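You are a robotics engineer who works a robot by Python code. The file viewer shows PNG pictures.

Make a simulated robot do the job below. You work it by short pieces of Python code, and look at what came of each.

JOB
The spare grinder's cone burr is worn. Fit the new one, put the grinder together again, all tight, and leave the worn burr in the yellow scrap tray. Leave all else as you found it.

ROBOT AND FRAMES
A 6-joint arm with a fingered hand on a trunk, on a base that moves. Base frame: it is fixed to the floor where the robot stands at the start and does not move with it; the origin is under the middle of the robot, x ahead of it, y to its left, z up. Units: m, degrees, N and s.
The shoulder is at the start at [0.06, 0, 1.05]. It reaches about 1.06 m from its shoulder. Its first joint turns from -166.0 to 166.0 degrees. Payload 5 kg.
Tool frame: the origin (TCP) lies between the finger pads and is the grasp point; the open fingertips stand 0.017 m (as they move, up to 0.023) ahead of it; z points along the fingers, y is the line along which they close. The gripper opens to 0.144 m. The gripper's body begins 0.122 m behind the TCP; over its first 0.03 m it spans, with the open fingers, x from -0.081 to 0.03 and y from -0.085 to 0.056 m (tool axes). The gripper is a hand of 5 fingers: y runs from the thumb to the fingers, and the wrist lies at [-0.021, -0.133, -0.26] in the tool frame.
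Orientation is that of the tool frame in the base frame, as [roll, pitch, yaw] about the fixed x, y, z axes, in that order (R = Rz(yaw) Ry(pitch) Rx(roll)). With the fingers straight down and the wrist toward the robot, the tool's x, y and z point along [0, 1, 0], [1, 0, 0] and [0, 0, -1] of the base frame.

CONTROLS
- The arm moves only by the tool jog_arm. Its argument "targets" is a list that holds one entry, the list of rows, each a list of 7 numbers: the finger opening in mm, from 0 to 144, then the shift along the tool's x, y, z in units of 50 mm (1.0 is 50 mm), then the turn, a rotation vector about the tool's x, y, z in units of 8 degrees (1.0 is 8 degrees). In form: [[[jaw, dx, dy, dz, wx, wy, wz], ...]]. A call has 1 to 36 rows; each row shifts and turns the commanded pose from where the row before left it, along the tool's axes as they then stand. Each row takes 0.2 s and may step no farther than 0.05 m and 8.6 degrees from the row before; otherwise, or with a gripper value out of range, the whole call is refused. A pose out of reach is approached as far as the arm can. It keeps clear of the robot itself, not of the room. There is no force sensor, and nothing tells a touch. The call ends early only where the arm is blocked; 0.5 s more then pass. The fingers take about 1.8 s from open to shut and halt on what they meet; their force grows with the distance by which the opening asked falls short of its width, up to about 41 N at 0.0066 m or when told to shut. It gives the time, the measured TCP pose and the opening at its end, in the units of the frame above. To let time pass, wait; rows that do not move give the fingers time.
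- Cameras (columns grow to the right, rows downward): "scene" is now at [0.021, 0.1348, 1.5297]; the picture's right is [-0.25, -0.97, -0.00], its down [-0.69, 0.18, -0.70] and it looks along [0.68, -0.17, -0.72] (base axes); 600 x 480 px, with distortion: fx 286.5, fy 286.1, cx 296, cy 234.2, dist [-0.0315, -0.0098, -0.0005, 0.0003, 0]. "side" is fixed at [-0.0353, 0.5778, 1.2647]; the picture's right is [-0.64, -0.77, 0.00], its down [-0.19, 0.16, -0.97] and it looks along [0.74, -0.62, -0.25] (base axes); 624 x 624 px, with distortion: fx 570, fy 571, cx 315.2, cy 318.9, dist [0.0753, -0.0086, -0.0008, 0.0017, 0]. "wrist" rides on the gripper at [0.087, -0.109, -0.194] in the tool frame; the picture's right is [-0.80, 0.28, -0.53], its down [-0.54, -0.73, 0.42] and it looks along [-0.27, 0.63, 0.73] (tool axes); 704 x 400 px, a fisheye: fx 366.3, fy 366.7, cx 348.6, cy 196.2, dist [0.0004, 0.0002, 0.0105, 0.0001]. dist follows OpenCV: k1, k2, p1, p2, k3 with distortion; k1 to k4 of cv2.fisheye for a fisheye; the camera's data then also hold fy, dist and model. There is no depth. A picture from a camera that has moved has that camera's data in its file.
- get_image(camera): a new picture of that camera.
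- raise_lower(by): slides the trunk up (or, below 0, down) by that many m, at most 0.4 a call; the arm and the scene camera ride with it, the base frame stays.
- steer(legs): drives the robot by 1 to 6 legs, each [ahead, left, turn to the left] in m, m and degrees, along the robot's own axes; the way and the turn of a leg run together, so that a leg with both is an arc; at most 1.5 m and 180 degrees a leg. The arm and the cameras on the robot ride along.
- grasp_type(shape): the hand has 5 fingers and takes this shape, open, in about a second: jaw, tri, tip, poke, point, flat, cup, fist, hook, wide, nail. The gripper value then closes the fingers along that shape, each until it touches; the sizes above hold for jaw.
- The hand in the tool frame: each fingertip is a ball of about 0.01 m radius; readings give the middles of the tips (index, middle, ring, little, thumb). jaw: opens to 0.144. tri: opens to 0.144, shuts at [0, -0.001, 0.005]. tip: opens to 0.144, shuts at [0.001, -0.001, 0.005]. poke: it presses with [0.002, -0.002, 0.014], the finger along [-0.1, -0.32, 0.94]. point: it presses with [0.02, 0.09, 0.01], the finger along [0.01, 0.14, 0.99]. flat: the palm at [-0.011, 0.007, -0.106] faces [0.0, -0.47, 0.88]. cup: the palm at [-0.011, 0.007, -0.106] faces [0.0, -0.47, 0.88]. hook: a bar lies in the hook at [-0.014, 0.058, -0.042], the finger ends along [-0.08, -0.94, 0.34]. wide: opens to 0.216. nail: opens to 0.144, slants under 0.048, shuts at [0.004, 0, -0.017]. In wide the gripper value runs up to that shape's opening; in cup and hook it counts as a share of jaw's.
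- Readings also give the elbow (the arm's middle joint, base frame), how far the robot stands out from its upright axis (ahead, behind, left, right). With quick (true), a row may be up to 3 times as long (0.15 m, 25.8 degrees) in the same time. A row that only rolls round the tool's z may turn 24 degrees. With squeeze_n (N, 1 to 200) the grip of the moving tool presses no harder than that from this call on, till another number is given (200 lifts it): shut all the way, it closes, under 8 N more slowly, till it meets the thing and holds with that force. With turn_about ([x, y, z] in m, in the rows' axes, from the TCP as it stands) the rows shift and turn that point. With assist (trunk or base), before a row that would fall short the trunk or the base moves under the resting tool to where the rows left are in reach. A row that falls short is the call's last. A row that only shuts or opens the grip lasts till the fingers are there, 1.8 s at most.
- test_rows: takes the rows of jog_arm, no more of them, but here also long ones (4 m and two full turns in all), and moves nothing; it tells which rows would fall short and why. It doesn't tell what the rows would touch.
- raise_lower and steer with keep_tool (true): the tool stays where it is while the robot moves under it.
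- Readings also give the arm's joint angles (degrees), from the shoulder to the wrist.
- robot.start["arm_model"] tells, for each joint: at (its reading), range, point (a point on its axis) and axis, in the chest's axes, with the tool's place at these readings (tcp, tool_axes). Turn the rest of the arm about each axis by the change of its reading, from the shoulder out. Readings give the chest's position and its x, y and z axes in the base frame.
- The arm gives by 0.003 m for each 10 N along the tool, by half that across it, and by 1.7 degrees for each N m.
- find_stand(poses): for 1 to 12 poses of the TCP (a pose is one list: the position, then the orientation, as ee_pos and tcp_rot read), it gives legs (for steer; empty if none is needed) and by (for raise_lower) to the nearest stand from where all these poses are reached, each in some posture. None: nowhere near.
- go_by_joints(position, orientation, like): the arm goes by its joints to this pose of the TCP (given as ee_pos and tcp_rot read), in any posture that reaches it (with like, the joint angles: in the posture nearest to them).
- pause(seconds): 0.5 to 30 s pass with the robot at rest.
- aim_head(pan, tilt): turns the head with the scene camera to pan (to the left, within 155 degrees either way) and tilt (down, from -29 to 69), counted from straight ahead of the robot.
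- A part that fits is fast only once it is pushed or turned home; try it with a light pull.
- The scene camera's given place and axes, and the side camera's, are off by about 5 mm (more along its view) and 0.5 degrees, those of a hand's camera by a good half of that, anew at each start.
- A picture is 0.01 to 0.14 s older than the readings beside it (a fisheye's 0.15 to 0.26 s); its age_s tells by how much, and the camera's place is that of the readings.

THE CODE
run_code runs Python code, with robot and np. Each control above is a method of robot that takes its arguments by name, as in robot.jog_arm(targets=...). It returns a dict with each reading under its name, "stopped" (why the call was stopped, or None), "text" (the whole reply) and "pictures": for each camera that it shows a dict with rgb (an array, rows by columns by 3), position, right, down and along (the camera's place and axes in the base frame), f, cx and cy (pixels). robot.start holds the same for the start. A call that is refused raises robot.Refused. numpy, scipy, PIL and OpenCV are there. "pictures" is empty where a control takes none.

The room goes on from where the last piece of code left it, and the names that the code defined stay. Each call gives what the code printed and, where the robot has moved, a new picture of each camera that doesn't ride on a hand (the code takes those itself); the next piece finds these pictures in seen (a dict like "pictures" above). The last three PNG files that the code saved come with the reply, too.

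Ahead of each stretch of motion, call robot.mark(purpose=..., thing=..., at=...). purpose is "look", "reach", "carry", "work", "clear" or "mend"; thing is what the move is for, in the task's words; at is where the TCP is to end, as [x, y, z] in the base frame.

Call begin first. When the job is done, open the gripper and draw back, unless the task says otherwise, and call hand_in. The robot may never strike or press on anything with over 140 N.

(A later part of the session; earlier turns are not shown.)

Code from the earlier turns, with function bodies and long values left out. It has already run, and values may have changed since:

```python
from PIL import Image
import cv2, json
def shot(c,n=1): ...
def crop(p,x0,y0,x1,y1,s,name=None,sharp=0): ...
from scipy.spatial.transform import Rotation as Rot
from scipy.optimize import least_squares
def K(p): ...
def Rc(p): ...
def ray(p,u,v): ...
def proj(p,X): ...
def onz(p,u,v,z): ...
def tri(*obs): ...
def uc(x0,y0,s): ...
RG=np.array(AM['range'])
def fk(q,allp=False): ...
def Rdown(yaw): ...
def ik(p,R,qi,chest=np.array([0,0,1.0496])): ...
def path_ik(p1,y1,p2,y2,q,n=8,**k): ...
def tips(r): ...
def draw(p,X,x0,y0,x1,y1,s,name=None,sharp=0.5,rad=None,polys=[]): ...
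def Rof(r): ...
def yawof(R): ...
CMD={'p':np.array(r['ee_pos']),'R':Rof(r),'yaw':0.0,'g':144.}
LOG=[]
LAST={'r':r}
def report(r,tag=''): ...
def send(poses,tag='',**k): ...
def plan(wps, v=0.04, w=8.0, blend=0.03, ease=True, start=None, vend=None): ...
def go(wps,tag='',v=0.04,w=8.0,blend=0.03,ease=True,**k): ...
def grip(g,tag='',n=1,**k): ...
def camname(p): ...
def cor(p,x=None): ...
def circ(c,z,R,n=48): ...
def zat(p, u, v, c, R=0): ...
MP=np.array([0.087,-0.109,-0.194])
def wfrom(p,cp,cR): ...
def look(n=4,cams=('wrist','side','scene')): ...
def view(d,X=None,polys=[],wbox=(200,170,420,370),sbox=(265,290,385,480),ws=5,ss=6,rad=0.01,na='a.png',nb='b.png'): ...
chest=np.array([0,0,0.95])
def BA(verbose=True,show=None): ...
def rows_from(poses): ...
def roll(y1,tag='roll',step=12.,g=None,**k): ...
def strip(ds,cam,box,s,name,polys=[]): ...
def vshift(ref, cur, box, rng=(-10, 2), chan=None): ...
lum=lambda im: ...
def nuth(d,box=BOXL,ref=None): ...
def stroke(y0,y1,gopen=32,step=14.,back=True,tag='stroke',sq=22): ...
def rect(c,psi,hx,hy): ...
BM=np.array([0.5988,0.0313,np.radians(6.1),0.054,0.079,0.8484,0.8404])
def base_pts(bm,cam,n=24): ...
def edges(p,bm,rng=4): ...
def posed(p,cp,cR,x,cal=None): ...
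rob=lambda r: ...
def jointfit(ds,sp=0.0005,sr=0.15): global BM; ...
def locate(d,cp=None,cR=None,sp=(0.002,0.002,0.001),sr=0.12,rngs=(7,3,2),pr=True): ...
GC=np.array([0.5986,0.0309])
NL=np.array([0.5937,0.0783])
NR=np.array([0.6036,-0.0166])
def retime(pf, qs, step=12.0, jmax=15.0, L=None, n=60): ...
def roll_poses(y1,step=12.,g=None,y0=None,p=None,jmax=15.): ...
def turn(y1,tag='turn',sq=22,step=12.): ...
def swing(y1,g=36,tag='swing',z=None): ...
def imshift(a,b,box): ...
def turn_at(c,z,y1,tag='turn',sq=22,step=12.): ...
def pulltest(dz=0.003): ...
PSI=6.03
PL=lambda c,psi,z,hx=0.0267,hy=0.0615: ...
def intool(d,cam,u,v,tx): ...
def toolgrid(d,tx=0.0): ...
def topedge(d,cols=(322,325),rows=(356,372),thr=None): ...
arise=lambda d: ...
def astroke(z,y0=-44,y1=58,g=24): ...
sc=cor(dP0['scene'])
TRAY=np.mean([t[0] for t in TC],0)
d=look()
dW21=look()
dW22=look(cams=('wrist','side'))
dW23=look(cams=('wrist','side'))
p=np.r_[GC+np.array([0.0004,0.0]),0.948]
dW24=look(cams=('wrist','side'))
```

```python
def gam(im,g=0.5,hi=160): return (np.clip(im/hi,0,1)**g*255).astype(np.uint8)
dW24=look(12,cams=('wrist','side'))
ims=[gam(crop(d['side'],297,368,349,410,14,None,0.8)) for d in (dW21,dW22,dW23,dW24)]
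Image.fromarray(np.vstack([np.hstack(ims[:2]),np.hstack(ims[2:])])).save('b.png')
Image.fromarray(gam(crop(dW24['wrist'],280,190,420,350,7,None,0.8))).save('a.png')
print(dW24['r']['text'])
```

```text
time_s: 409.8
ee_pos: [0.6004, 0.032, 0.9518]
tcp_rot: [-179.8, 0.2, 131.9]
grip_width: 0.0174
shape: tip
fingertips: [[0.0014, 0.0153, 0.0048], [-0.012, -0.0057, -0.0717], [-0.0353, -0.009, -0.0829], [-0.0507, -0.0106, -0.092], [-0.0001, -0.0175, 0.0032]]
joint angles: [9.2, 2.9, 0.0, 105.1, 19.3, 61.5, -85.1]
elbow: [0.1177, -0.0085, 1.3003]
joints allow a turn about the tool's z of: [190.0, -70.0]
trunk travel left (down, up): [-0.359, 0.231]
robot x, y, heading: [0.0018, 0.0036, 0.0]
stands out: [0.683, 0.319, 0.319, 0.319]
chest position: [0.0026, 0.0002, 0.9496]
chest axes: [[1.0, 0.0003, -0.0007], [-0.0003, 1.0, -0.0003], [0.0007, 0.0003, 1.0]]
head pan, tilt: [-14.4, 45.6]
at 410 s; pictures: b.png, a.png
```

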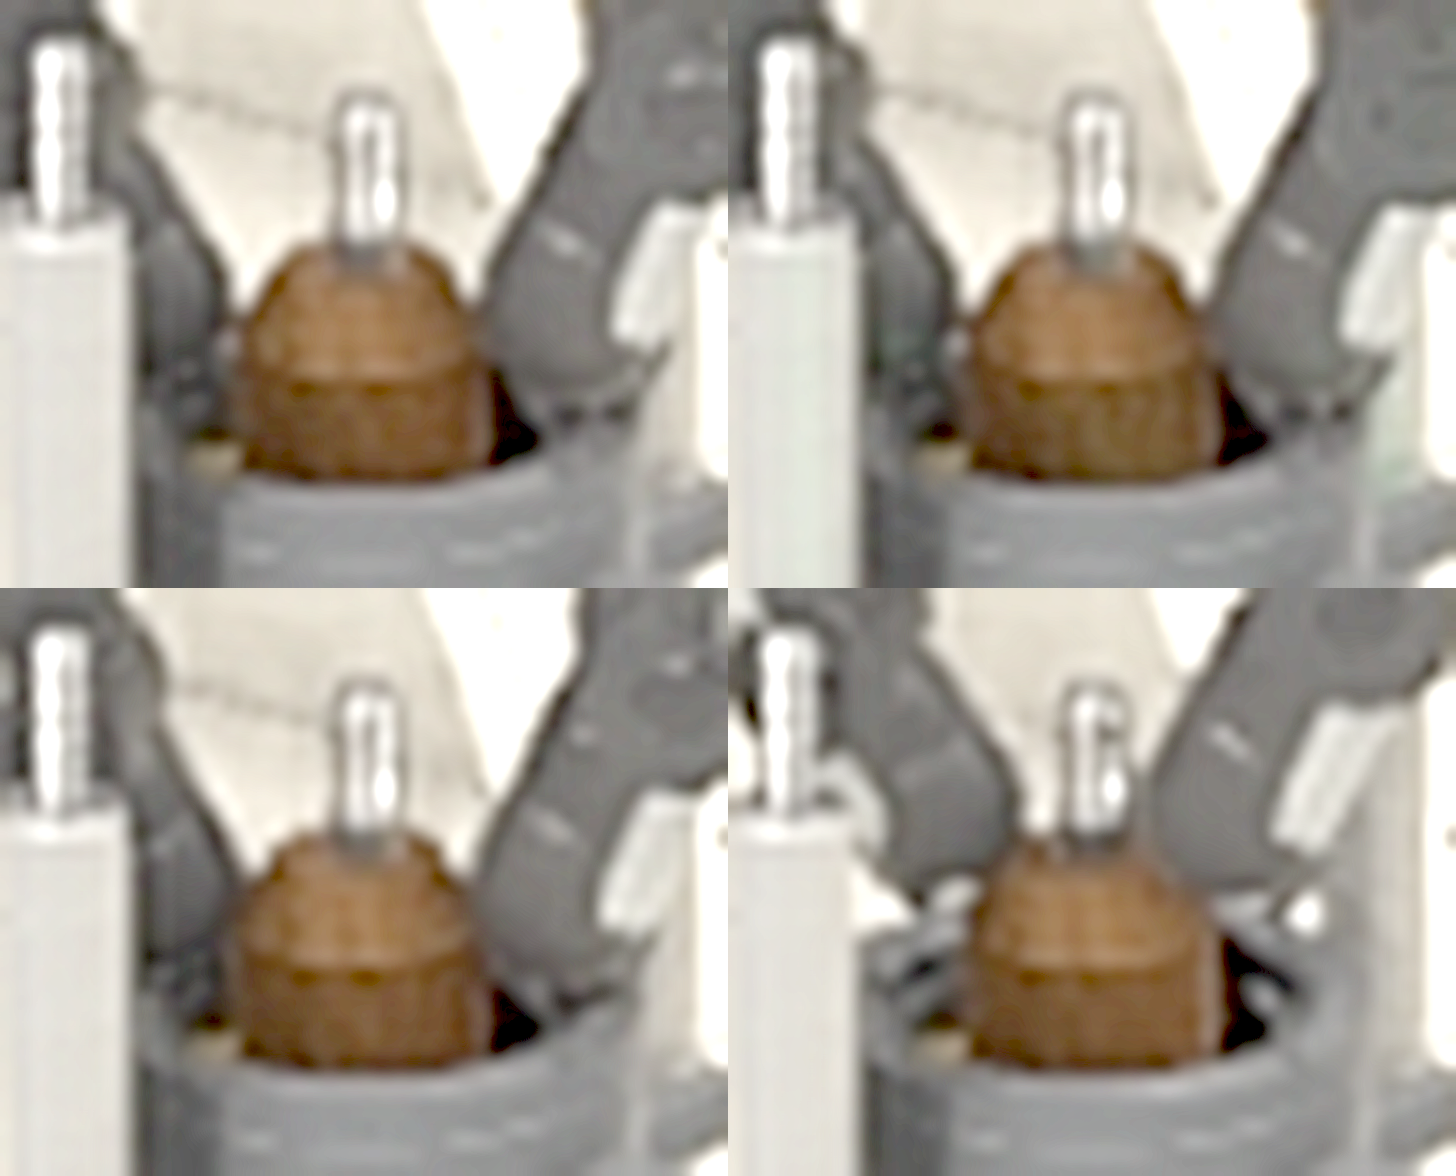

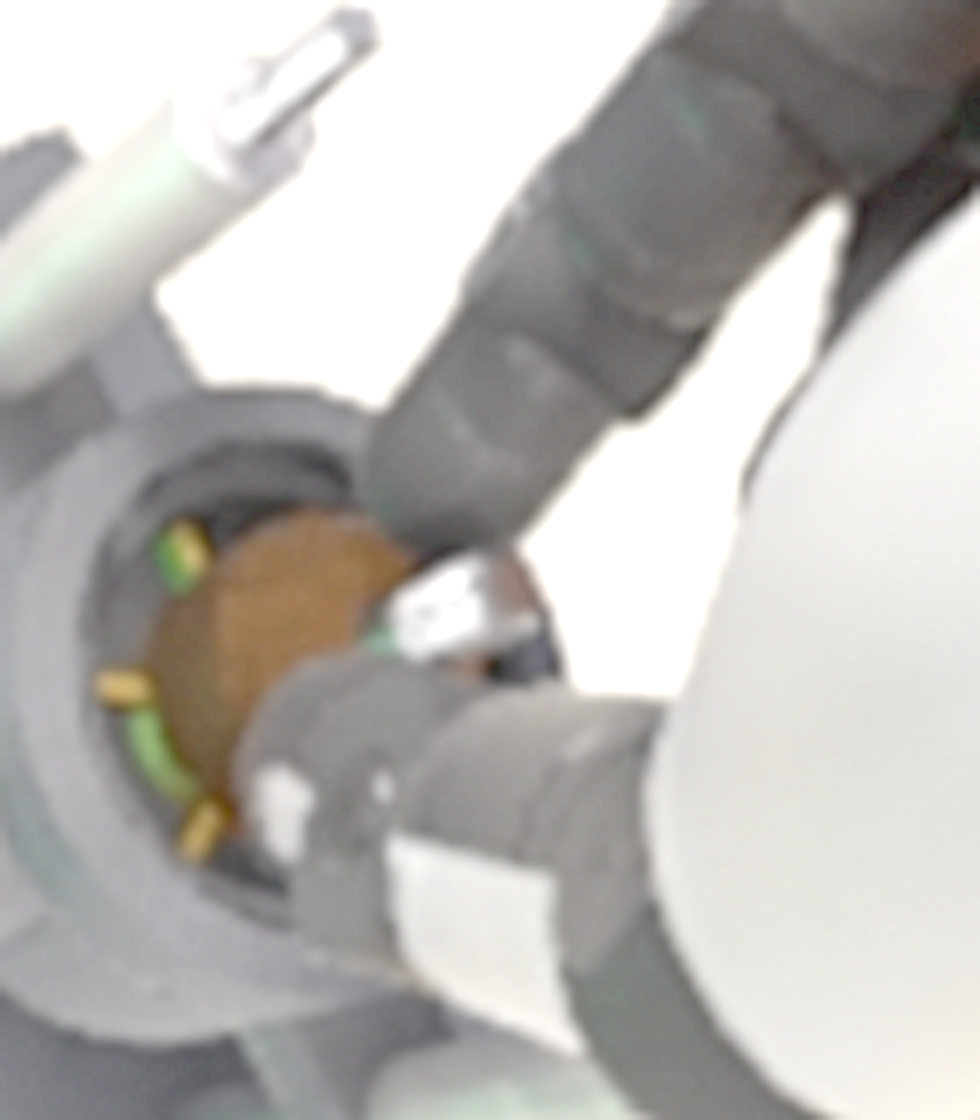

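```python
print(robot.start['arm_model'])
print(BM)
s=cor(dW24['side'])
for uv in [(563,381),(545,392),(420,470),(250,575)]:
    print(onz(s,*uv,0.8404).round(3))
```

```text
{'at': [55.62, -9.56, 0.0, 106.97, 12.46, 75.34, -86.81], 'range': [[-164.0, 164.0], [-84.0, 118.0], [0.0, 0.0], [2.0, 147.0], [-164.0, 164.0], [-164.0, 164.0], [-172.0, 172.0]], 'point': [[0.0598, 0.0002, -0.1714], [0.0598, 0.0003, 0.0003], [0.0498, 0.0149, 0.1049], [0.0483, 0.017, 0.3556], [0.1247, -0.0946, 0.3775], [0.2809, -0.3229, 0.3417], [0.323, -0.3229, 0.2858]], 'axis': [[0.0002, -0.0003, -1.0], [0.8253, 0.5647, 0.0], [0.0, 0.0, 0.0], [0.8253, 0.5647, 0.0], [0.56, -0.8184, -0.1285], [0.9915, 0.0483, 0.121], [0.602, -0.0003, -0.7985]], 'slides': [False, False, False, False, False, False, False], 'tcp': [0.4143, -0.3017, 0.0815], 'tool_axes': [[0.0, 1.0, -0.0004], [1.0, 0.0, 0.0002], [0.0002, -0.0004, -1.0]]}
[0.5984 0.0306 0.1053 0.0547 0.0797 0.8484 0.8402]
[ 0.495 -0.533  0.84 ]
[ 0.487 -0.449  0.84 ]
[ 0.446 -0.027  0.84 ]
[0.421 0.288 0.84 ]
at 410 s; pictures: none, as the robot has not moved
```

```python
from scipy.spatial.transform import Slerp
def Rtilt(yaw,th):  # Rdown(yaw), then tilted about tool y by th (th>0: z swings toward the tool's +x)
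    return Rdown(yaw)@Rot.from_euler('y',th,degrees=True).as_matrix()
R1=Rtilt(96,-80);R2=Rtilt(-84,80)
print(R1.round(2),R2.round(2))
qn=np.array(LAST['r']['joint angles'],float)
for nm,Rt in (('opt1',R1),('opt2',R2)):
    sl=Slerp([0,1],Rot.from_matrix([CMD['R'],Rt]));q=qn.copy()
    for s_ in np.linspace(0,1,9):
        q,e=ik(np.r_[GC-[0.03*s_,0],1.0],sl(s_).as_matrix(),q,chest=chest);print(nm,'%.2f'%s_,q.round(0),'%.4f'%e)
    q,e=ik(np.r_[GC,0.932],Rt,q,chest=chest);print(nm,'final',q.round(0),e);print((fk(q,True)[2]+chest).round(3)); print('cam',(np.r_[GC,0.932]+Rt@MP).round(3))
print(robot.start['text'] if 'text' in robot.start else '')
```

```text
[[-0.17 -0.1   0.98]
 [-0.02  0.99  0.1 ]
 [-0.98  0.   -0.17]] [[ 0.17  0.1   0.98]
 [ 0.02 -0.99  0.1 ]
 [ 0.98  0.   -0.17]]
opt1 0.00 [  9.   2.   0. 100.  15.  68. -83.] 0.0000
opt1 0.12 [  9.  -4.   0. 107.  22.  60. -94.] 0.0000
opt1 0.25 [  10.   -9.    0.  115.   31.   53. -108.] 0.0000
opt1 0.38 [  11.  -14.    0.  122.   43.   49. -127.] 0.0000
opt1 0.50 [  13.  -17.    0.  128.   56.   48. -149.] 0.0000
opt1 0.62 [  15.  -19.    0.  134.   67.   52. -172.] 0.0010
opt1 0.75 [  12.  -22.    0.  134.   64.   49. -172.] 0.0461
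opt1 0.88 [   9.  -26.    0.  135.   61.   45. -172.] 0.0901
opt1 1.00 [   4.  -31.    0.  137.   59.   39. -172.] 0.1324
opt1 final [   2.  -21.    0.  134.   60.   35. -172.] 0.1607289040909478
[[ 0.06   0.     0.779]
 [ 0.06   0.     0.95 ]
 [ 0.022  0.002  1.049]
 [-0.029  0.003  1.295]
 [ 0.107 -0.001  1.278]
 [ 0.362 -0.01   1.167]
 [ 0.414  0.021  1.131]]
cam [ 0.405 -0.099  0.88 ]
opt2 0.00 [  9.   2.   0. 100.  15.  68. -83.] 0.0000
opt2 0.12 [ 14.  -4.   0. 110.  32.  58. -80.] 0.0000
opt2 0.25 [ 17. -10.   0. 122.  51.  48. -80.] 0.0000
opt2 0.38 [ 17. -16.   0. 133.  75.  39. -85.] 0.0000
opt2 0.50 [ 14. -21.   0. 143. 108.  32. -97.] 0.0000
opt2 0.62 [   7.  -22.    0.  147.  148.   26. -117.] 0.0177
opt2 0.75 [   6.  -21.    0.  147.  164.   28. -119.] 0.0555
opt2 0.88 [   9.  -20.    0.  147.  164.   29. -107.] 0.1039
opt2 1.00 [ 11. -23.   0. 147. 164.  20. -89.] 0.1527
opt2 final [  -4.   27.    0.  147.  164.  110. -133.] 0.1263559629761388
[[ 0.06   0.     0.779]
 [ 0.06   0.     0.95 ]
 [ 0.108  0.003  1.045]
 [ 0.255  0.013  1.248]
 [ 0.307  0.016  1.121]
 [ 0.336  0.018  0.844]
 [ 0.403 -0.002  0.852]]
cam [0.412 0.121 1.051]
time_s: 0.0
ee_pos: [0.414, -0.3023, 1.1307]
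tcp_rot: [-180.0, -0.1, 90.1]
grip_width: 0.1436
shape: jaw
fingertips: [[0.0088, 0.0816, 0.0049], [-0.0164, 0.0815, 0.0063], [-0.0383, 0.0835, 0.0002], [-0.0609, 0.0801, -0.0266], [0.0008, -0.0832, 0.0029]]
joint angles: [55.6, -9.6, 0.0, 107.0, 12.5, 75.3, -86.8]
elbow: [0.0491, 0.0172, 1.4004]
trunk travel left (down, up): [-0.459, 0.131]
robot x, y, heading: [-0.0016, 0.0006, -0.2]
stands out: [0.523, 0.319, 0.319, 0.391]
chest position: [0.0003, -0.0002, 1.0496]
chest axes: [[1.0, 0.0, -0.0002], [0.0, 1.0, 0.0003], [0.0002, -0.0003, 1.0]]
head pan, tilt: [-14.4, 45.6]
at 410 s; pictures: none, as the robot has not moved
```

```python
rng=np.random.default_rng(0)
def allik(p,R,ch,n=24):
    S=[]
    for i in range(n):
        qi=rng.uniform(RG[:,0],RG[:,1]+1e-9);qi[0]=rng.uniform(-50,50);qi[1]=rng.uniform(-50,30);qi[3]=rng.uniform(80,140)
        q,e=ik(p,R,qi,chest=ch)
        if e<1e-4 and abs(q[0])<100 and not any(abs(q-s).max()<2 for s in S): S.append(q)
    return S
P0=np.r_[GC,0.932]
for nm,Rt in (('opt1',Rtilt(96,-78)),('opt2',Rtilt(-84,78)),('opt3',Rtilt(-149,78)),('opt4',Rtilt(161,-78))):
    for cz in (1.15,1.05,0.95,0.85,0.75,0.65):
        print(nm,cz,[s.round(0).tolist() for s in allik(P0,Rt,np.array([0,0,cz]),14)])
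```

```text
opt1 1.15 [[23.0, 37.0, 0.0, 136.0, 85.0, 93.0, 76.0], [23.0, 37.0, 0.0, 136.0, -40.0, -93.0, -49.0]]
opt1 1.05 [[23.0, 18.0, 0.0, 141.0, 84.0, 86.0, 92.0], [23.0, 18.0, 0.0, 141.0, -46.0, -86.0, -37.0]]
opt1 0.95 [[23.0, 1.0, 0.0, 141.0, 80.0, 80.0, 112.0], [23.0, 1.0, 0.0, 141.0, -54.0, -80.0, -22.0]]
opt1 0.85 [[23.0, -11.0, 0.0, 136.0, -63.0, -77.0, -4.0], [23.0, -11.0, 0.0, 136.0, 74.0, 77.0, 132.0]]
opt1 0.75 [[23.0, -18.0, 0.0, 126.0, -71.0, -76.0, 13.0], [23.0, -18.0, 0.0, 126.0, 66.0, 76.0, 150.0]]
opt1 0.65 [[23.0, -20.0, 0.0, 114.0, -77.0, -78.0, 29.0], [23.0, -20.0, 0.0, 114.0, 59.0, 78.0, 165.0]]
opt2 1.15 [[-27.0, 44.0, 0.0, 138.0, 88.0, -98.0, 114.0], [-27.0, 44.0, 0.0, 138.0, -151.0, 98.0, -125.0]]
opt2 1.05 [[-27.0, 24.0, 0.0, 145.0, -145.0, 89.0, -134.0], [-27.0, 24.0, 0.0, 145.0, 87.0, -89.0, 98.0]]
opt2 0.95 [[-27.0, 4.0, 0.0, 146.0, 89.0, -78.0, 77.0], [-27.0, 4.0, 0.0, 146.0, -135.0, 78.0, -147.0]]
opt2 0.85 [[-27.0, -12.0, 0.0, 143.0, 96.0, -71.0, 54.0], [-27.0, -12.0, 0.0, 143.0, -124.0, 71.0, -165.0]]
opt2 0.75 [[-27.0, -21.0, 0.0, 135.0, 105.0, -67.0, 33.0]]
opt2 0.65 [[-27.0, -25.0, 0.0, 123.0, 115.0, -68.0, 16.0], [-27.0, -25.0, 0.0, 123.0, -103.0, 68.0, 158.0]]
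opt3 1.15 []
opt3 1.05 []
opt3 0.95 [[-32.0, 42.0, 0.0, 86.0, -116.0, 147.0, 162.0]]
opt3 0.85 [[-32.0, 34.0, 0.0, 84.0, -133.0, 162.0, 139.0]]
opt3 0.75 []
opt3 0.65 []
opt4 1.15 [[23.0, 62.0, 0.0, 76.0, -76.0, -139.0, 3.0], [23.0, 62.0, 0.0, 76.0, -3.0, 139.0, 76.0]]
opt4 1.05 [[23.0, 51.0, 0.0, 80.0, -8.0, 149.0, 75.0], [23.0, 51.0, 0.0, 80.0, -66.0, -149.0, 16.0]]
opt4 0.95 []
opt4 0.85 []
opt4 0.75 []
opt4 0.65 []
at 410 s; pictures: none, as the robot has not moved
```

```python
def rectify(d,off,cam='side',y0=-0.065,y1=0.065,z0=-0.075,z1=0.025,s=7000,tx=0):
    p=d['cmd']['p']+off;R=d['cmd']['R'];c=cor(d[cam])
    Y,Z=np.meshgrid(np.arange(y1,y0,-1/s),np.arange(z0,z1,1/s))
    X=p+np.c_[np.full(Y.size,tx),Y.ravel(),Z.ravel()]@R.T
    uv=proj(c,X).astype(np.float32).reshape(*Y.shape,2)
    im=gam(cv2.remap(c['rgb'],uv[...,0],uv[...,1],cv2.INTER_LANCZOS4),0.6,200).copy()
    for y in np.arange(-0.06,0.061,0.01):
        u=int((y1-y)*s);cv2.line(im,(u,0),(u,im.shape[0]),(0,200,0) if abs(y)>1e-6 else (255,0,0),1);cv2.putText(im,'%d'%round(y*1000),(u+2,12),0,0.45,(255,0,0),1)
    for z in np.arange(-0.07,0.021,0.01):
        v=int((z-z0)*s);cv2.line(im,(0,v),(im.shape[1],v),(0,200,0) if abs(z)>1e-6 else (255,0,0),1);cv2.putText(im,'%d'%round(z*1000),(2,v-2),0,0.45,(255,0,0),1)
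    for t in np.array(d['r']['fingertips'])[[0,4]]:
        cv2.circle(im,(int((y1-t[1])*s),int((t[2]-z0)*s)),int(0.0087*s),(0,255,255),1)
    return im
Image.fromarray(rectify(d,np.array([-0.001,0.0006,0.0025]),s=9000)).save('a.png')
Image.fromarray(rectify(dW23,np.array([0.0006,0.003,0.0045]),s=9000)).save('b.png')
print(d['cmd'])
```

```text
{'p': array([0.5998, 0.0305, 0.955 ]), 'R': array([[-0.6691,  0.7431,  0.    ],
       [ 0.7431,  0.6691,  0.    ],
       [ 0.    ,  0.    , -1.    ]]), 'yaw': array(42.), 'g': array(27.)}
at 410 s; pictures: a.png, b.png
```

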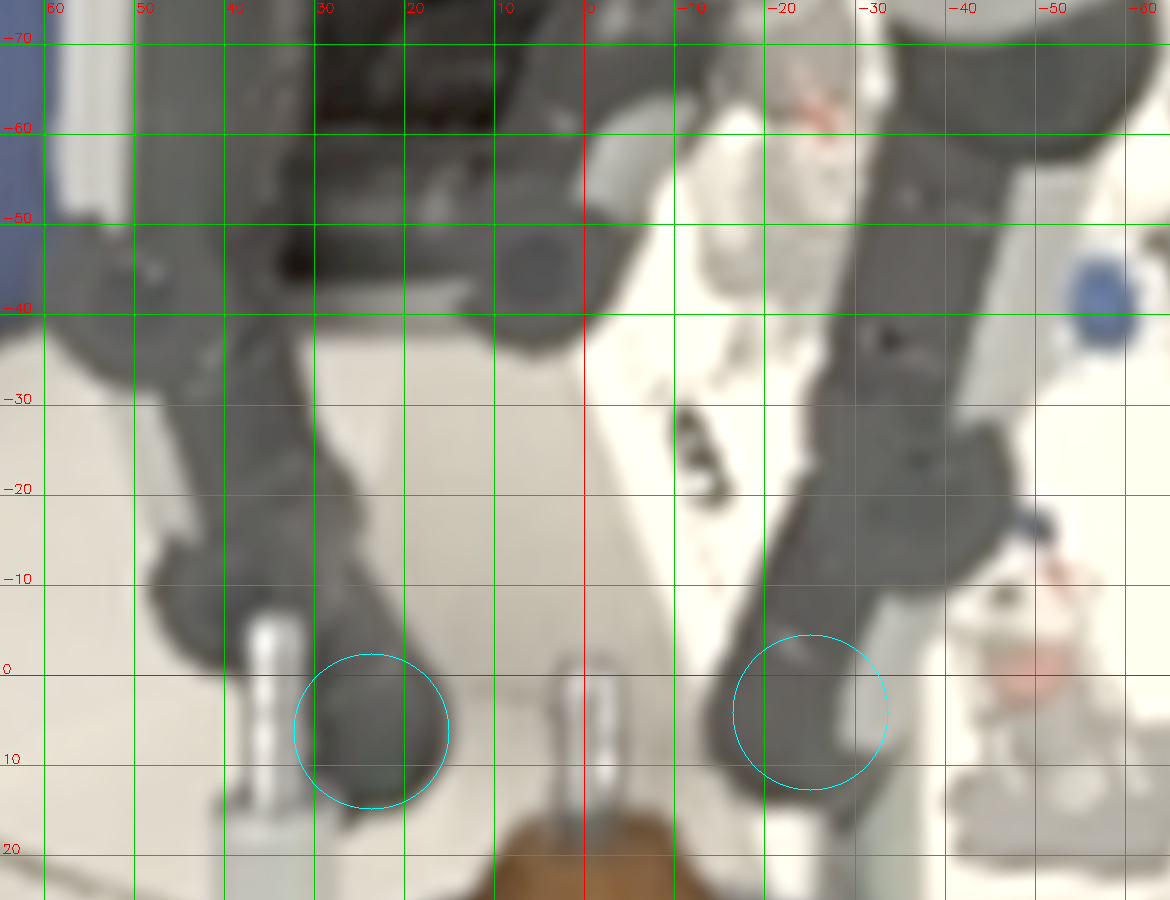

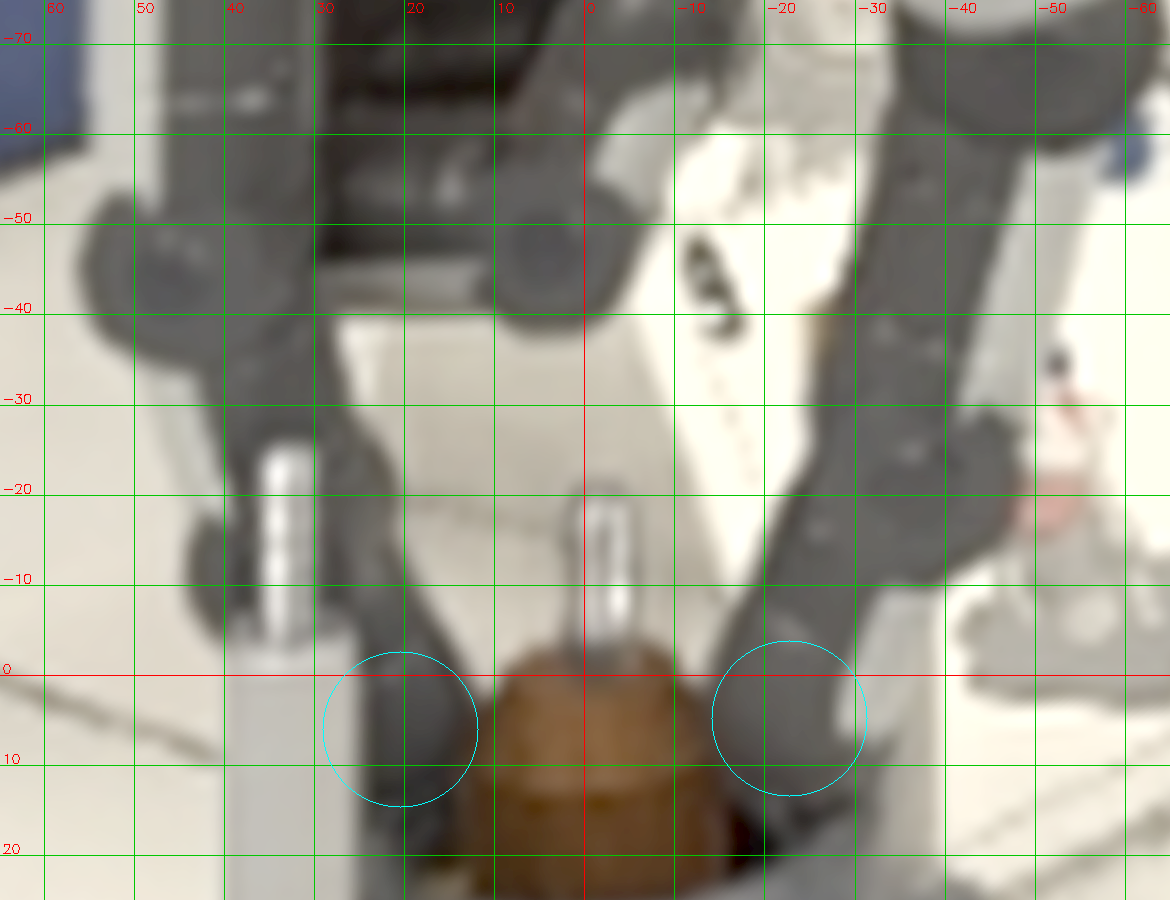

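```python
w=cor(dW21['wrist']);s=cor(dW21['side']);uw=uc(200,170,5);us=uc(282,345,12)
print(tri((w,*uw(262,712)),(s,*us(745,835))),tri((w,*uw(325,818)),(s,*us(820,805))))
BALL=np.array([0.0003,0,0.0055])
def tposes(W,q,v=0.035,jmax=13.,rmax=7.5,n=80,pr=True,B=BALL,ease=True):
    # W: list of (ball point, yaw, tilt, grip); smooth path through them, timed by joint, turn and way limits
    W=np.array([np.r_[a,b,c,g] for a,b,c,g in W],float)
    path=[W[0]]
    for i in range(1,len(W)-1):
        a,b,c=W[i-1],W[i],W[i+1];A=b+(a-b)*0.4;C=b+(c-b)*0.4
        for t in np.linspace(0,1,10): path.append((1-t)**2*A+2*t*(1-t)*b+t*t*C)
    path.append(W[-1]);path=np.array(path)
    c=np.r_[0,np.cumsum(np.maximum(np.linalg.norm(np.diff(path[:,:3],axis=0),axis=1)/v,np.linalg.norm(np.diff(path[:,3:5],axis=0),axis=1)/rmax)+1e-6)]
    at=lambda t:np.array([np.interp(t,c,path[:,j]) for j in range(6)])
    def pose(x): R=Rtilt(x[3],x[4]);return (x[:3]-R@B,R,x[5])
    T=np.linspace(0,c[-1],n+1);Q=[];q=np.array(q,float);E=0
    for t in T:
        p,R,g=pose(at(t));q,e=ik(p,R,q,chest=chest);Q.append(q);E=max(E,e)
    Q=np.array(Q);cc=np.r_[0,np.cumsum(np.maximum(np.diff(T),abs(np.diff(Q,axis=0)).max(1)/jmax))]
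    m=int(np.ceil(cc[-1]+1.8));sp=np.ones(m)
    if m>3: sp[0]=.4;sp[-1]=.3;sp[1]=.8;sp[-2]=.7
    tt=np.interp(np.cumsum(sp)/sp.sum()*cc[-1],cc,T)
    if pr: print('rows',m,'ik err %.4f'%E,'q min',Q.min(0).round(0),'max',Q.max(0).round(0),'end',Q[-1].round(0))
    return [pose(at(t)) for t in tt],Q
qn=np.array(LAST['r']['joint angles'],float)
YH=PSI-90;FW=np.array([np.cos(np.radians(PSI)),np.sin(np.radians(PSI))]);TH=78
b0=CMD['p']+CMD['R']@BALL
W=[(b0,42,0,29),(np.r_[GC,1.005],42,0,29),(np.r_[GC,1.03],-50,10,29),(np.r_[GC,1.035],YH,TH-10,29),(np.r_[GC-FW*0.004,0.995],YH,TH,29)]
PS,Q=tposes(W,qn);print(Q[::5].round(0))
PS2,Q2=tposes([W[-1],(np.r_[GC-FW*0.004,0.93],YH,TH,29)],Q[-1])
print(robot.test_rows(targets=[rows_from(PS[:34]+PS2[-1:])])['text'] if len(PS)<=34 else len(PS))
```

```text
(array([0.5452, 0.0319, 0.9104]), [array([ 2.1, -3.5]), array([1.6, 0.6])]) (array([0.5477, 0.0167, 0.9094]), [array([ 1.9, -3.4]), array([1.5, 0.5])])
rows 26 ik err 0.0735 q min [ -30.  -21.    0.  101. -106.   49.  -86.] max [  9.   3.   0. 139.  20.  71. 172.] end [ -30.  -17.    0.  139. -106.   71.  172.]
[[   9.    3.    0.  105.   20.   61.  -86.]
 [   9.    1.    0.  101.   15.   67.  -80.]
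 [   8.   -2.    0.  102.   12.   62.  -65.]
 [   6.   -4.    0.  104.    7.   57.  -48.]
 [   4.   -6.    0.  105.   -0.   53.  -30.]
 [   1.   -8.    0.  107.  -10.   51.  -11.]
 [  -2.   -9.    0.  107.  -21.   52.    8.]
 [  -5.   -9.    0.  108.  -31.   54.   25.]
 [  -7.   -9.    0.  108.  -38.   57.   41.]
 [  -9.  -11.    0.  110.  -44.   59.   56.]
 [ -11.  -13.    0.  113.  -49.   58.   71.]
 [ -12.  -16.    0.  118.  -54.   55.   89.]
 [ -14.  -19.    0.  124.  -63.   50.  109.]
 [ -17.  -21.    0.  130.  -76.   49.  133.]
 [ -22.  -20.    0.  136.  -93.   53.  156.]
 [ -26.  -18.    0.  139. -105.   63.  172.]
 [ -30.  -17.    0.  139. -106.   71.  172.]]
rows 4 ik err 0.1063 q min [ -30.  -17.    0.  139. -106.   70.  172.] max [ -30.  -12.    0.  139. -104.   71.  172.] end [ -30.  -12.    0.  139. -104.   70.  172.]
would fall short: row 24, 25, 26, 27 (row 24: joint 6 at its end (1 is at the shoulder); short by 0.006 m and 5.0 degrees; the last pose is in reach with the trunk moved by -0.05 m; with assist the robot looks for a place from which the rows are in reach)
fingertips at the last pose, as now bent (base frame): [[0.598, 0.015, 0.932], [0.518, 0.027, 0.935], [0.503, 0.029, 0.915], [0.49, 0.03, 0.901], [0.593, 0.047, 0.932]]
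at 410 s; pictures: scene, side
```

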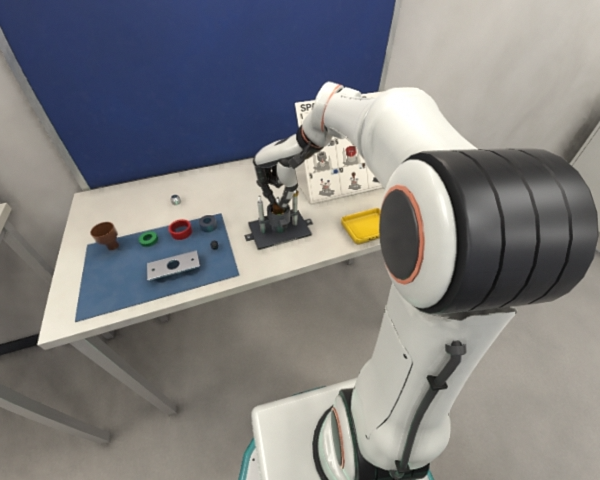

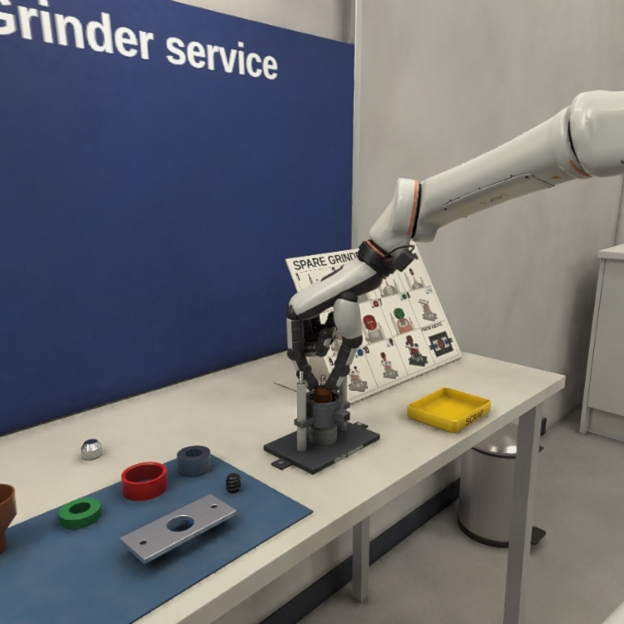

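```python
YH=PSI+90;TH=-78;RH=Rtilt(YH,TH)
pa=np.r_[GC,1.03];qa,e=ik(pa,Rdown(42),qn,chest=chest)
for back,z in ((0.02,1.03),(0.05,1.04)):
  pb=np.r_[GC-FW*back,z]-RH@BALL;qb,e=ik(pb,RH,[23,1,0,141,-54,-80,-22],chest=chest);print(qa.round(0),qb.round(0),e)
  for t in np.linspace(0,1,11):
    p,R,ps=fk(qa+(qb-qa)*t,True);print('%.1f'%t,(p+chest).round(3),'z',R[:,2].round(2),'cam',(p+chest+R@MP).round(3))
q=qb
for z in (1.0,0.97,0.93):
    q,e=ik(np.r_[GC-FW*0.003,z]-RH@BALL,RH,q,chest=chest);print(z,q.round(0),e)
s=cor(dW24['side']);sc=cor(dW24['scene'])
print('board corners',tri((s,286,259),(sc,295,102)),onz(s,463,356,0.8404).round(3),onz(sc,310,202,0.8404).round(3))
for th in (-60,-45,-35):
  for yw in (YH,YH-20,YH-40):
    R=Rtilt(yw,th);p=np.r_[TRAY[:2],0.864]-R@BALL;q2,e=ik(p,R,q,chest=chest);print(th,yw,q2.round(0),'%.4f'%e,'cam',(p+R@MP).round(3))
```

```text
[  9.   1.   0.  96.  12.  73. -82.] [ 25. -15.   0. 139. -64. -79.  -3.] 4.666740777404458e-14
0.0 [0.599 0.031 1.03 ] z [ 0.  0. -1.] cam [0.459 0.023 1.224]
0.1 [ 0.619 -0.053  1.006] z [ 0.08 -0.23 -0.97] cam [0.466 0.    1.181]
0.2 [ 0.636 -0.128  1.005] z [ 0.16 -0.43 -0.89] cam [ 0.47  -0.028  1.145]
0.3 [ 0.652 -0.185  1.021] z [ 0.26 -0.59 -0.76] cam [ 0.473 -0.058  1.115]
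0.4 [ 0.666 -0.219  1.047] z [ 0.38 -0.7  -0.61] cam [ 0.474 -0.085  1.092]
0.5 [ 0.679 -0.226  1.075] z [ 0.51 -0.73 -0.45] cam [ 0.472 -0.107  1.075]
0.6 [ 0.686 -0.207  1.096] z [ 0.66 -0.69 -0.3 ] cam [ 0.466 -0.12   1.061]
0.7 [ 0.684 -0.164  1.104] z [ 0.8  -0.57 -0.19] cam [ 0.456 -0.124  1.046]
0.8 [ 0.668 -0.105  1.095] z [ 0.91 -0.39 -0.14] cam [ 0.439 -0.12   1.029]
0.9 [ 0.632 -0.037  1.069] z [ 0.98 -0.15 -0.14] cam [ 0.413 -0.111  1.009]
1.0 [0.573 0.028 1.031] z [ 0.97  0.1  -0.21] cam [ 0.378 -0.102  0.987]
[  9.   1.   0.  96.  12.  73. -82.] [ 28. -21.   0. 142. -65. -83.   1.] 6.288549703801465e-13
0.0 [0.599 0.031 1.03 ] z [ 0.  0. -1.] cam [0.459 0.023 1.224]
0.1 [ 0.618 -0.056  1.009] z [ 0.08 -0.23 -0.97] cam [ 0.464 -0.001  1.183]
0.2 [ 0.633 -0.135  1.012] z [ 0.17 -0.44 -0.88] cam [ 0.466 -0.031  1.148]
0.3 [ 0.645 -0.195  1.033] z [ 0.27 -0.6  -0.75] cam [ 0.466 -0.063  1.121]
0.4 [ 0.656 -0.23   1.063] z [ 0.39 -0.71 -0.59] cam [ 0.465 -0.092  1.1  ]
0.5 [ 0.664 -0.237  1.095] z [ 0.52 -0.74 -0.42] cam [ 0.46  -0.113  1.085]
0.6 [ 0.668 -0.215  1.118] z [ 0.66 -0.7  -0.27] cam [ 0.452 -0.126  1.072]
0.7 [ 0.663 -0.171  1.126] z [ 0.8  -0.57 -0.16] cam [ 0.438 -0.129  1.058]
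0.8 [ 0.644 -0.109  1.115] z [ 0.92 -0.38 -0.11] cam [ 0.417 -0.124  1.041]
0.9 [ 0.605 -0.041  1.085] z [ 0.98 -0.15 -0.13] cam [ 0.387 -0.115  1.02 ]
1.0 [0.544 0.025 1.041] z [ 0.97  0.1  -0.21] cam [ 0.348 -0.105  0.997]
1.0 [ 24.  -9.   0. 139. -61. -78.  -9.] 4.586890912084816e-11
0.97 [ 24.  -6.   0. 140. -58. -79. -15.] 1.3694563336223256e-09
0.93 [ 24.  -0.   0. 142. -55. -81. -22.] 1.2083250338846314e-08
Traceback (most recent call last):
  File "code83", line 10, in <module>
    s=cor(dW24['side']);sc=cor(dW24['scene'])
                               ~~~~^^^^^^^^^
KeyError: 'scene'
at 410 s; pictures: none, as the robot has not moved
```

```python
dW25=look()
s=cor(dW25['side']);sc=cor(dW25['scene'])
print('board top left',tri((s,286,259),(sc,295,102)),'bottom right',onz(s,463,356,0.8404).round(3),'bottom left',onz(sc,310,202,0.8404).round(3))
crop(dW25['side'],270,230,500,440,4,'b.png')
for th in (-60,-45,-35):
  for yw in (YH,YH-20,YH-40):
    R=Rtilt(yw,th);p=np.r_[TRAY[:2],0.864]-R@BALL;q2,e=ik(p,R,q,chest=chest);print(th,yw,q2.round(0),'%.4f'%e,'cam',(p+R@MP).round(3))
```

```text
board top left (array([ 0.8323, -0.0749,  1.1042]), [array([-0.7, -1.1]), array([0.4, 0.8])]) bottom right [ 0.723 -0.511  0.84 ] bottom left [ 0.697 -0.091  0.84 ]
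-60 96.03 [ 53.  18.   0. 116. -85. -97.   4.] 0.0000 cam [ 0.339 -0.35   0.889]
-60 76.03 [ 51.   6.   0. 132. -76. -77.  -4.] 0.0000 cam [ 0.306 -0.272  0.889]
-60 56.03 [ 42.  -4.   0. 144. -59. -54. -14.] 0.0000 cam [ 0.302 -0.188  0.889]
-45 96.03 [ 49.  17.   0. 110. -96. -94.  23.] 0.0000 cam [ 0.353 -0.348  0.944]
-45 76.03 [ 47.   6.   0. 124. -93. -73.  21.] 0.0000 cam [ 0.32  -0.276  0.944]
-45 56.03 [ 41.  -4.   0. 134. -86. -50.  19.] 0.0000 cam [ 0.314 -0.196  0.944]
-35 96.03 [  45.   18.    0.  104. -103.  -95.   37.] 0.0000 cam [ 0.37  -0.347  0.978]
-35 76.03 [  45.    8.    0.  116. -102.  -75.   38.] 0.0000 cam [ 0.336 -0.28   0.978]
-35 56.03 [  41.   -0.    0.  127. -101.  -53.   41.] 0.0000 cam [ 0.328 -0.205  0.978]
at 410 s; pictures: b.png
```

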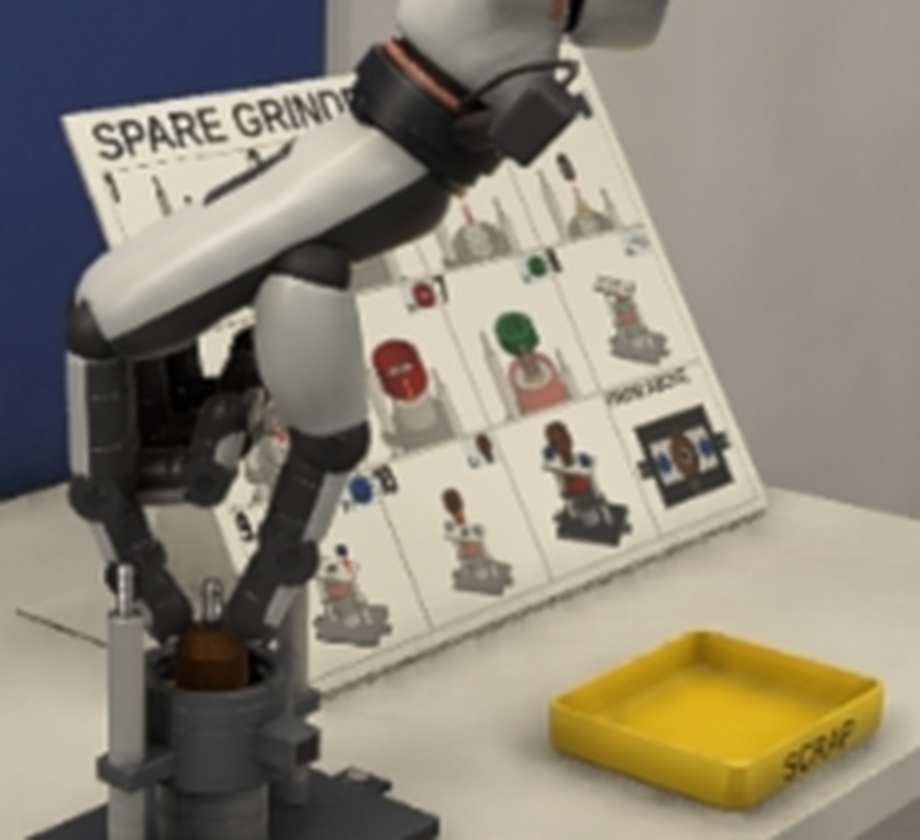

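```python
def ikpos(p,qw,qi):
    f=lambda x:fk(np.array([x[0],x[1],0,x[2],*qw]))[0]+chest-p
    x=least_squares(f,[qi[0],qi[1],qi[3]]).x;return np.array([x[0],x[1],0,x[2],*qw])
pb=np.r_[GC-FW*0.015,1.035]-RH@BALL;qb,e=ik(pb,RH,[23,1,0,141,-54,-80,-22],chest=chest)
pa=np.r_[GC,1.05];qa,e=ik(pa,Rdown(42),qn,chest=chest)
for s0 in (0.0,0.15,0.25,0.35):
    qs=ikpos(pa,(qa+(qb-qa)*s0)[4:],qa);ps,Rs=fk(qs)
    P=np.array([fk(qs+(qb-qs)*t)[0]+chest for t in np.linspace(0,1,21)])
    L=pa+(pb-pa)*np.linspace(0,1,21)[:,None]
    print(s0,qs.round(0),'z',Rs[:,2].round(2),'turn %.0f'%np.degrees(Rot.from_matrix(Rs@Rdown(42).T).magnitude()),'dev %.3f'%np.linalg.norm(P-L,axis=1).max(),'min z %.3f max x %.3f'%(P[:,2].min(),P[:,0].max()))
print(qb.round(1))
for L in LOG[-3:]: print(L[0],L[2]['ee_pos'],L[2]['tcp_rot'])
```

```text
0.0 [  9.   1.   0.  93.  10.  76. -81.] z [ 0.  0. -1.] turn 0 dev 0.278 min z 1.021 max x 0.692
0.15 [ -1.  -9.   0. 105.  -1.  52. -69.] z [ 0.23 -0.3  -0.92] turn 22 dev 0.213 min z 1.036 max x 0.689
0.25 [ -6. -16.   0. 115.  -8.  37. -61.] z [ 0.4  -0.42 -0.81] turn 36 dev 0.169 min z 1.036 max x 0.680
0.35 [ -8. -21.   0. 124. -16.  22. -54.] z [ 0.56 -0.48 -0.68] turn 48 dev 0.126 min z 1.036 max x 0.665
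[ 24.7 -14.8   0.  137.9 -63.9 -78.8  -2.4]
deeper [0.6006, 0.0314, 0.9412] [179.6, 0.1, 132.0]
shut [0.6004, 0.0297, 0.9416] [179.7, 0.1, 132.0]
lift [0.6004, 0.032, 0.9518] [-179.8, 0.2, 131.9]
at 410 s; pictures: none, as the robot has not moved
```

```python
qs=ikpos(pa,(qa+(qb-qa)*0.25)[4:],qa);Rs=fk(qs)[1]
sl=Slerp([0,1],Rot.from_matrix([CMD['R'],Rs]))
p0=CMD['p'].copy()
poses=[(p0,CMD['R'].copy(),29)]
for z,t in ((0.958,0),(0.976,0),(0.996,0.05),(1.014,0.2),(1.029,0.4),(1.04,0.6),(1.046,0.78),(1.049,0.92),(1.05,1)):
    poses.append((np.r_[GC,z],sl(t).as_matrix(),29))
robot.mark(purpose='mend',thing='worn cone burr (regrip with level fingers)',at=(np.r_[GC,0.932]-RH@BALL).tolist())
send(poses,'lift+turn',squeeze_n=12)
def gbj(p,R,like,tag='gbj'):
    r=robot.go_by_joints(position=list(map(float,p)),orientation=Rot.from_matrix(R).as_euler('xyz',degrees=True).tolist(),like=list(map(float,like)))
    CMD['p'],CMD['R']=np.array(p,float),R.copy();report(r,tag);LOG.append((tag,dict(CMD),{a:b for a,b in r.items() if a!='pictures'}));return r
r=gbj(pb,RH,qb)
print(r['text'])
dH1=look()
Image.fromarray(dH1['wrist']['rgb']).resize((1408,800),Image.LANCZOS).save('a.png')
```

```text
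lift+turn t 413.0 pos [0.5998, 0.0303, 1.0523] yaw 44.4 err mm [ 1.2 -0.6  2.3] deg [-0.2 -0.2  0. ] w 26.7 tips [[0.5, 24.3, 5.7], [-12.3, -5.2, -66.9], [0.3, -25.2, 4.8]] q [-5.7, -16.1, 0.0, 114.7, -9.0, 37.3, -61.0] 
gbj t 417.6 pos [0.5794, 0.0287, 1.0373] yaw 95.9 err mm [ 1.  -0.1  0.9] deg [-0.1 -0.  -0.1] w 26.9 tips [[0.5, 24.3, 5.7], [-12.3, -5.2, -66.9], [0.3, -25.2, 4.8]] q [24.7, -15.2, 0.0, 138.0, -64.2, -78.7, -2.2] 
time_s: 417.6
ee_pos: [0.5794, 0.0287, 1.0373]
tcp_rot: [-179.3, 78.0, -173.4]
grip_width: 0.0269
shape: tip
fingertips: [[0.0005, 0.0243, 0.0057], [-0.0123, -0.0052, -0.0669], [-0.0346, -0.0099, -0.0776], [-0.0521, -0.0123, -0.0885], [0.0003, -0.0252, 0.0048]]
joint angles: [24.7, -15.2, 0.0, 138.0, -64.2, -78.7, -2.2]
elbow: [0.012, 0.0237, 1.301]
trunk travel left (down, up): [-0.359, 0.231]
robot x, y, heading: [0.0018, 0.0036, 0.0]
stands out: [0.602, 0.319, 0.319, 0.319]
chest position: [0.0022, 0.0002, 0.9495]
chest axes: [[1.0, 0.0003, -0.0003], [-0.0003, 1.0, -0.0003], [0.0003, 0.0003, 1.0]]
head pan, tilt: [-14.4, 45.6]
at 418 s; pictures: scene, side, a.png
```

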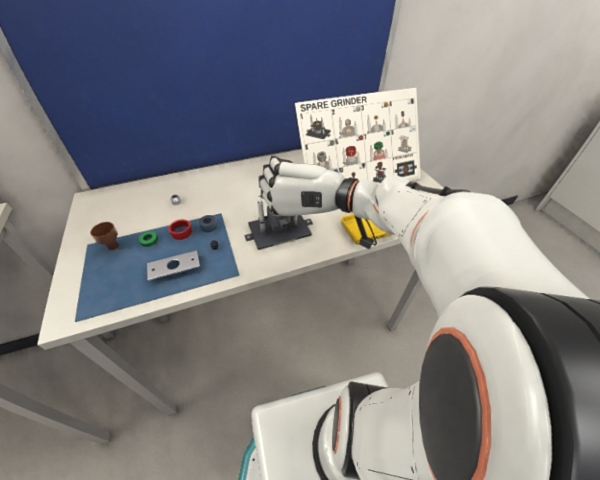

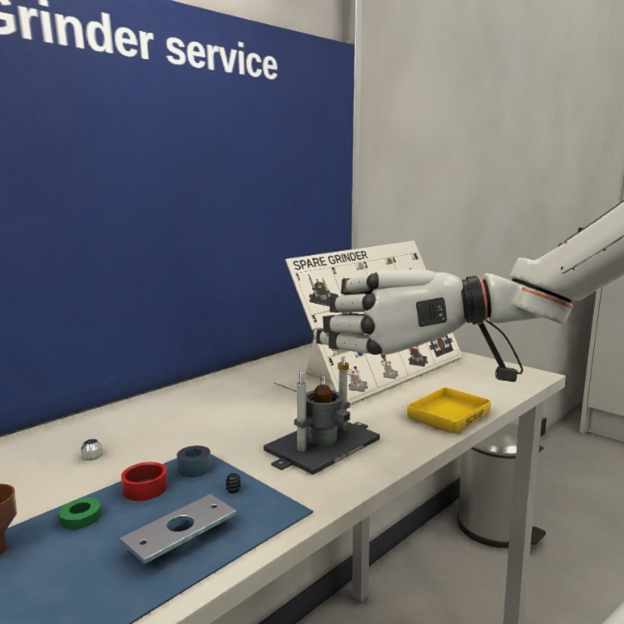

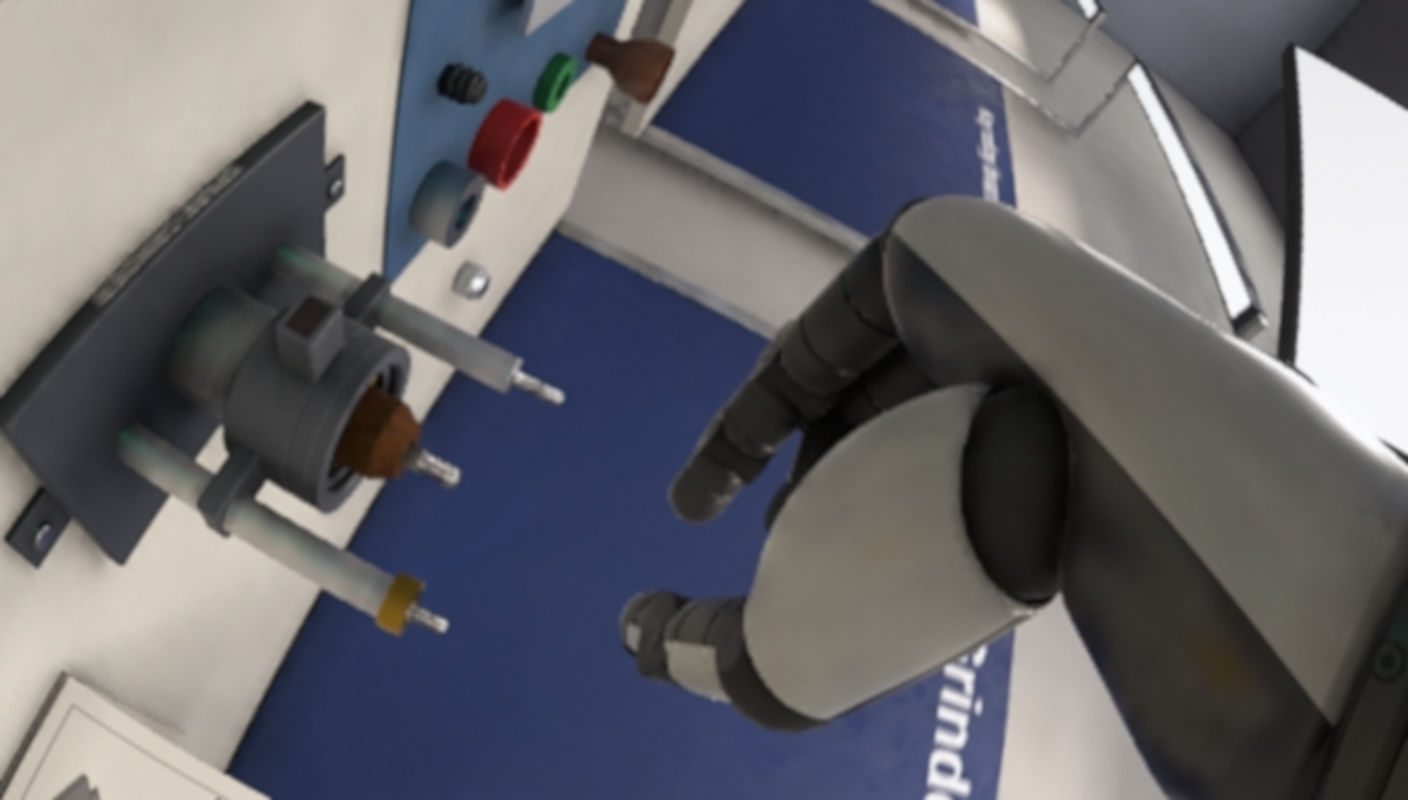

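```python
x=locate(dH1,sp=(0.004,0.004,0.004),sr=0.4)
LM=np.array([np.r_[NL,0.978],np.r_[NR,0.978],np.r_[GC,0.9586]])
def gpolys():
    return [circ(GC,0.9315,0.0145),circ(GC,0.9228,0.0295),circ(GC,0.9395,0.009),circ(NL,0.9587,0.007),circ(NR,0.9587,0.007),circ(GC,0.9586,0.004),circ(NL,0.978,0.003),circ(NR,0.978,0.003)]
q=posed(dH1['wrist'],dH1['cmd']['p'],dH1['cmd']['R'],x)
im=draw(q,None,100,130,300,330,6,None,polys=gpolys());Image.fromarray(im).save('a.png')
Image.fromarray(gam(crop(q,140,160,240,270,10,None,0.8),0.7,220)).save('c.png')
draw(cor(dH1['side']),dH1['tips'][[0,4]],290,290,390,400,9,'b.png',rad=0.0087,polys=gpolys());
```

```text
loc off mm [-2.   1.   0.4] deg [-0.03  0.08  0.24] sides [ 1  8 14 13] med px 0.12 sd [0.5 1.  0.4]
at 418 s; pictures: a.png, c.png, b.png
```

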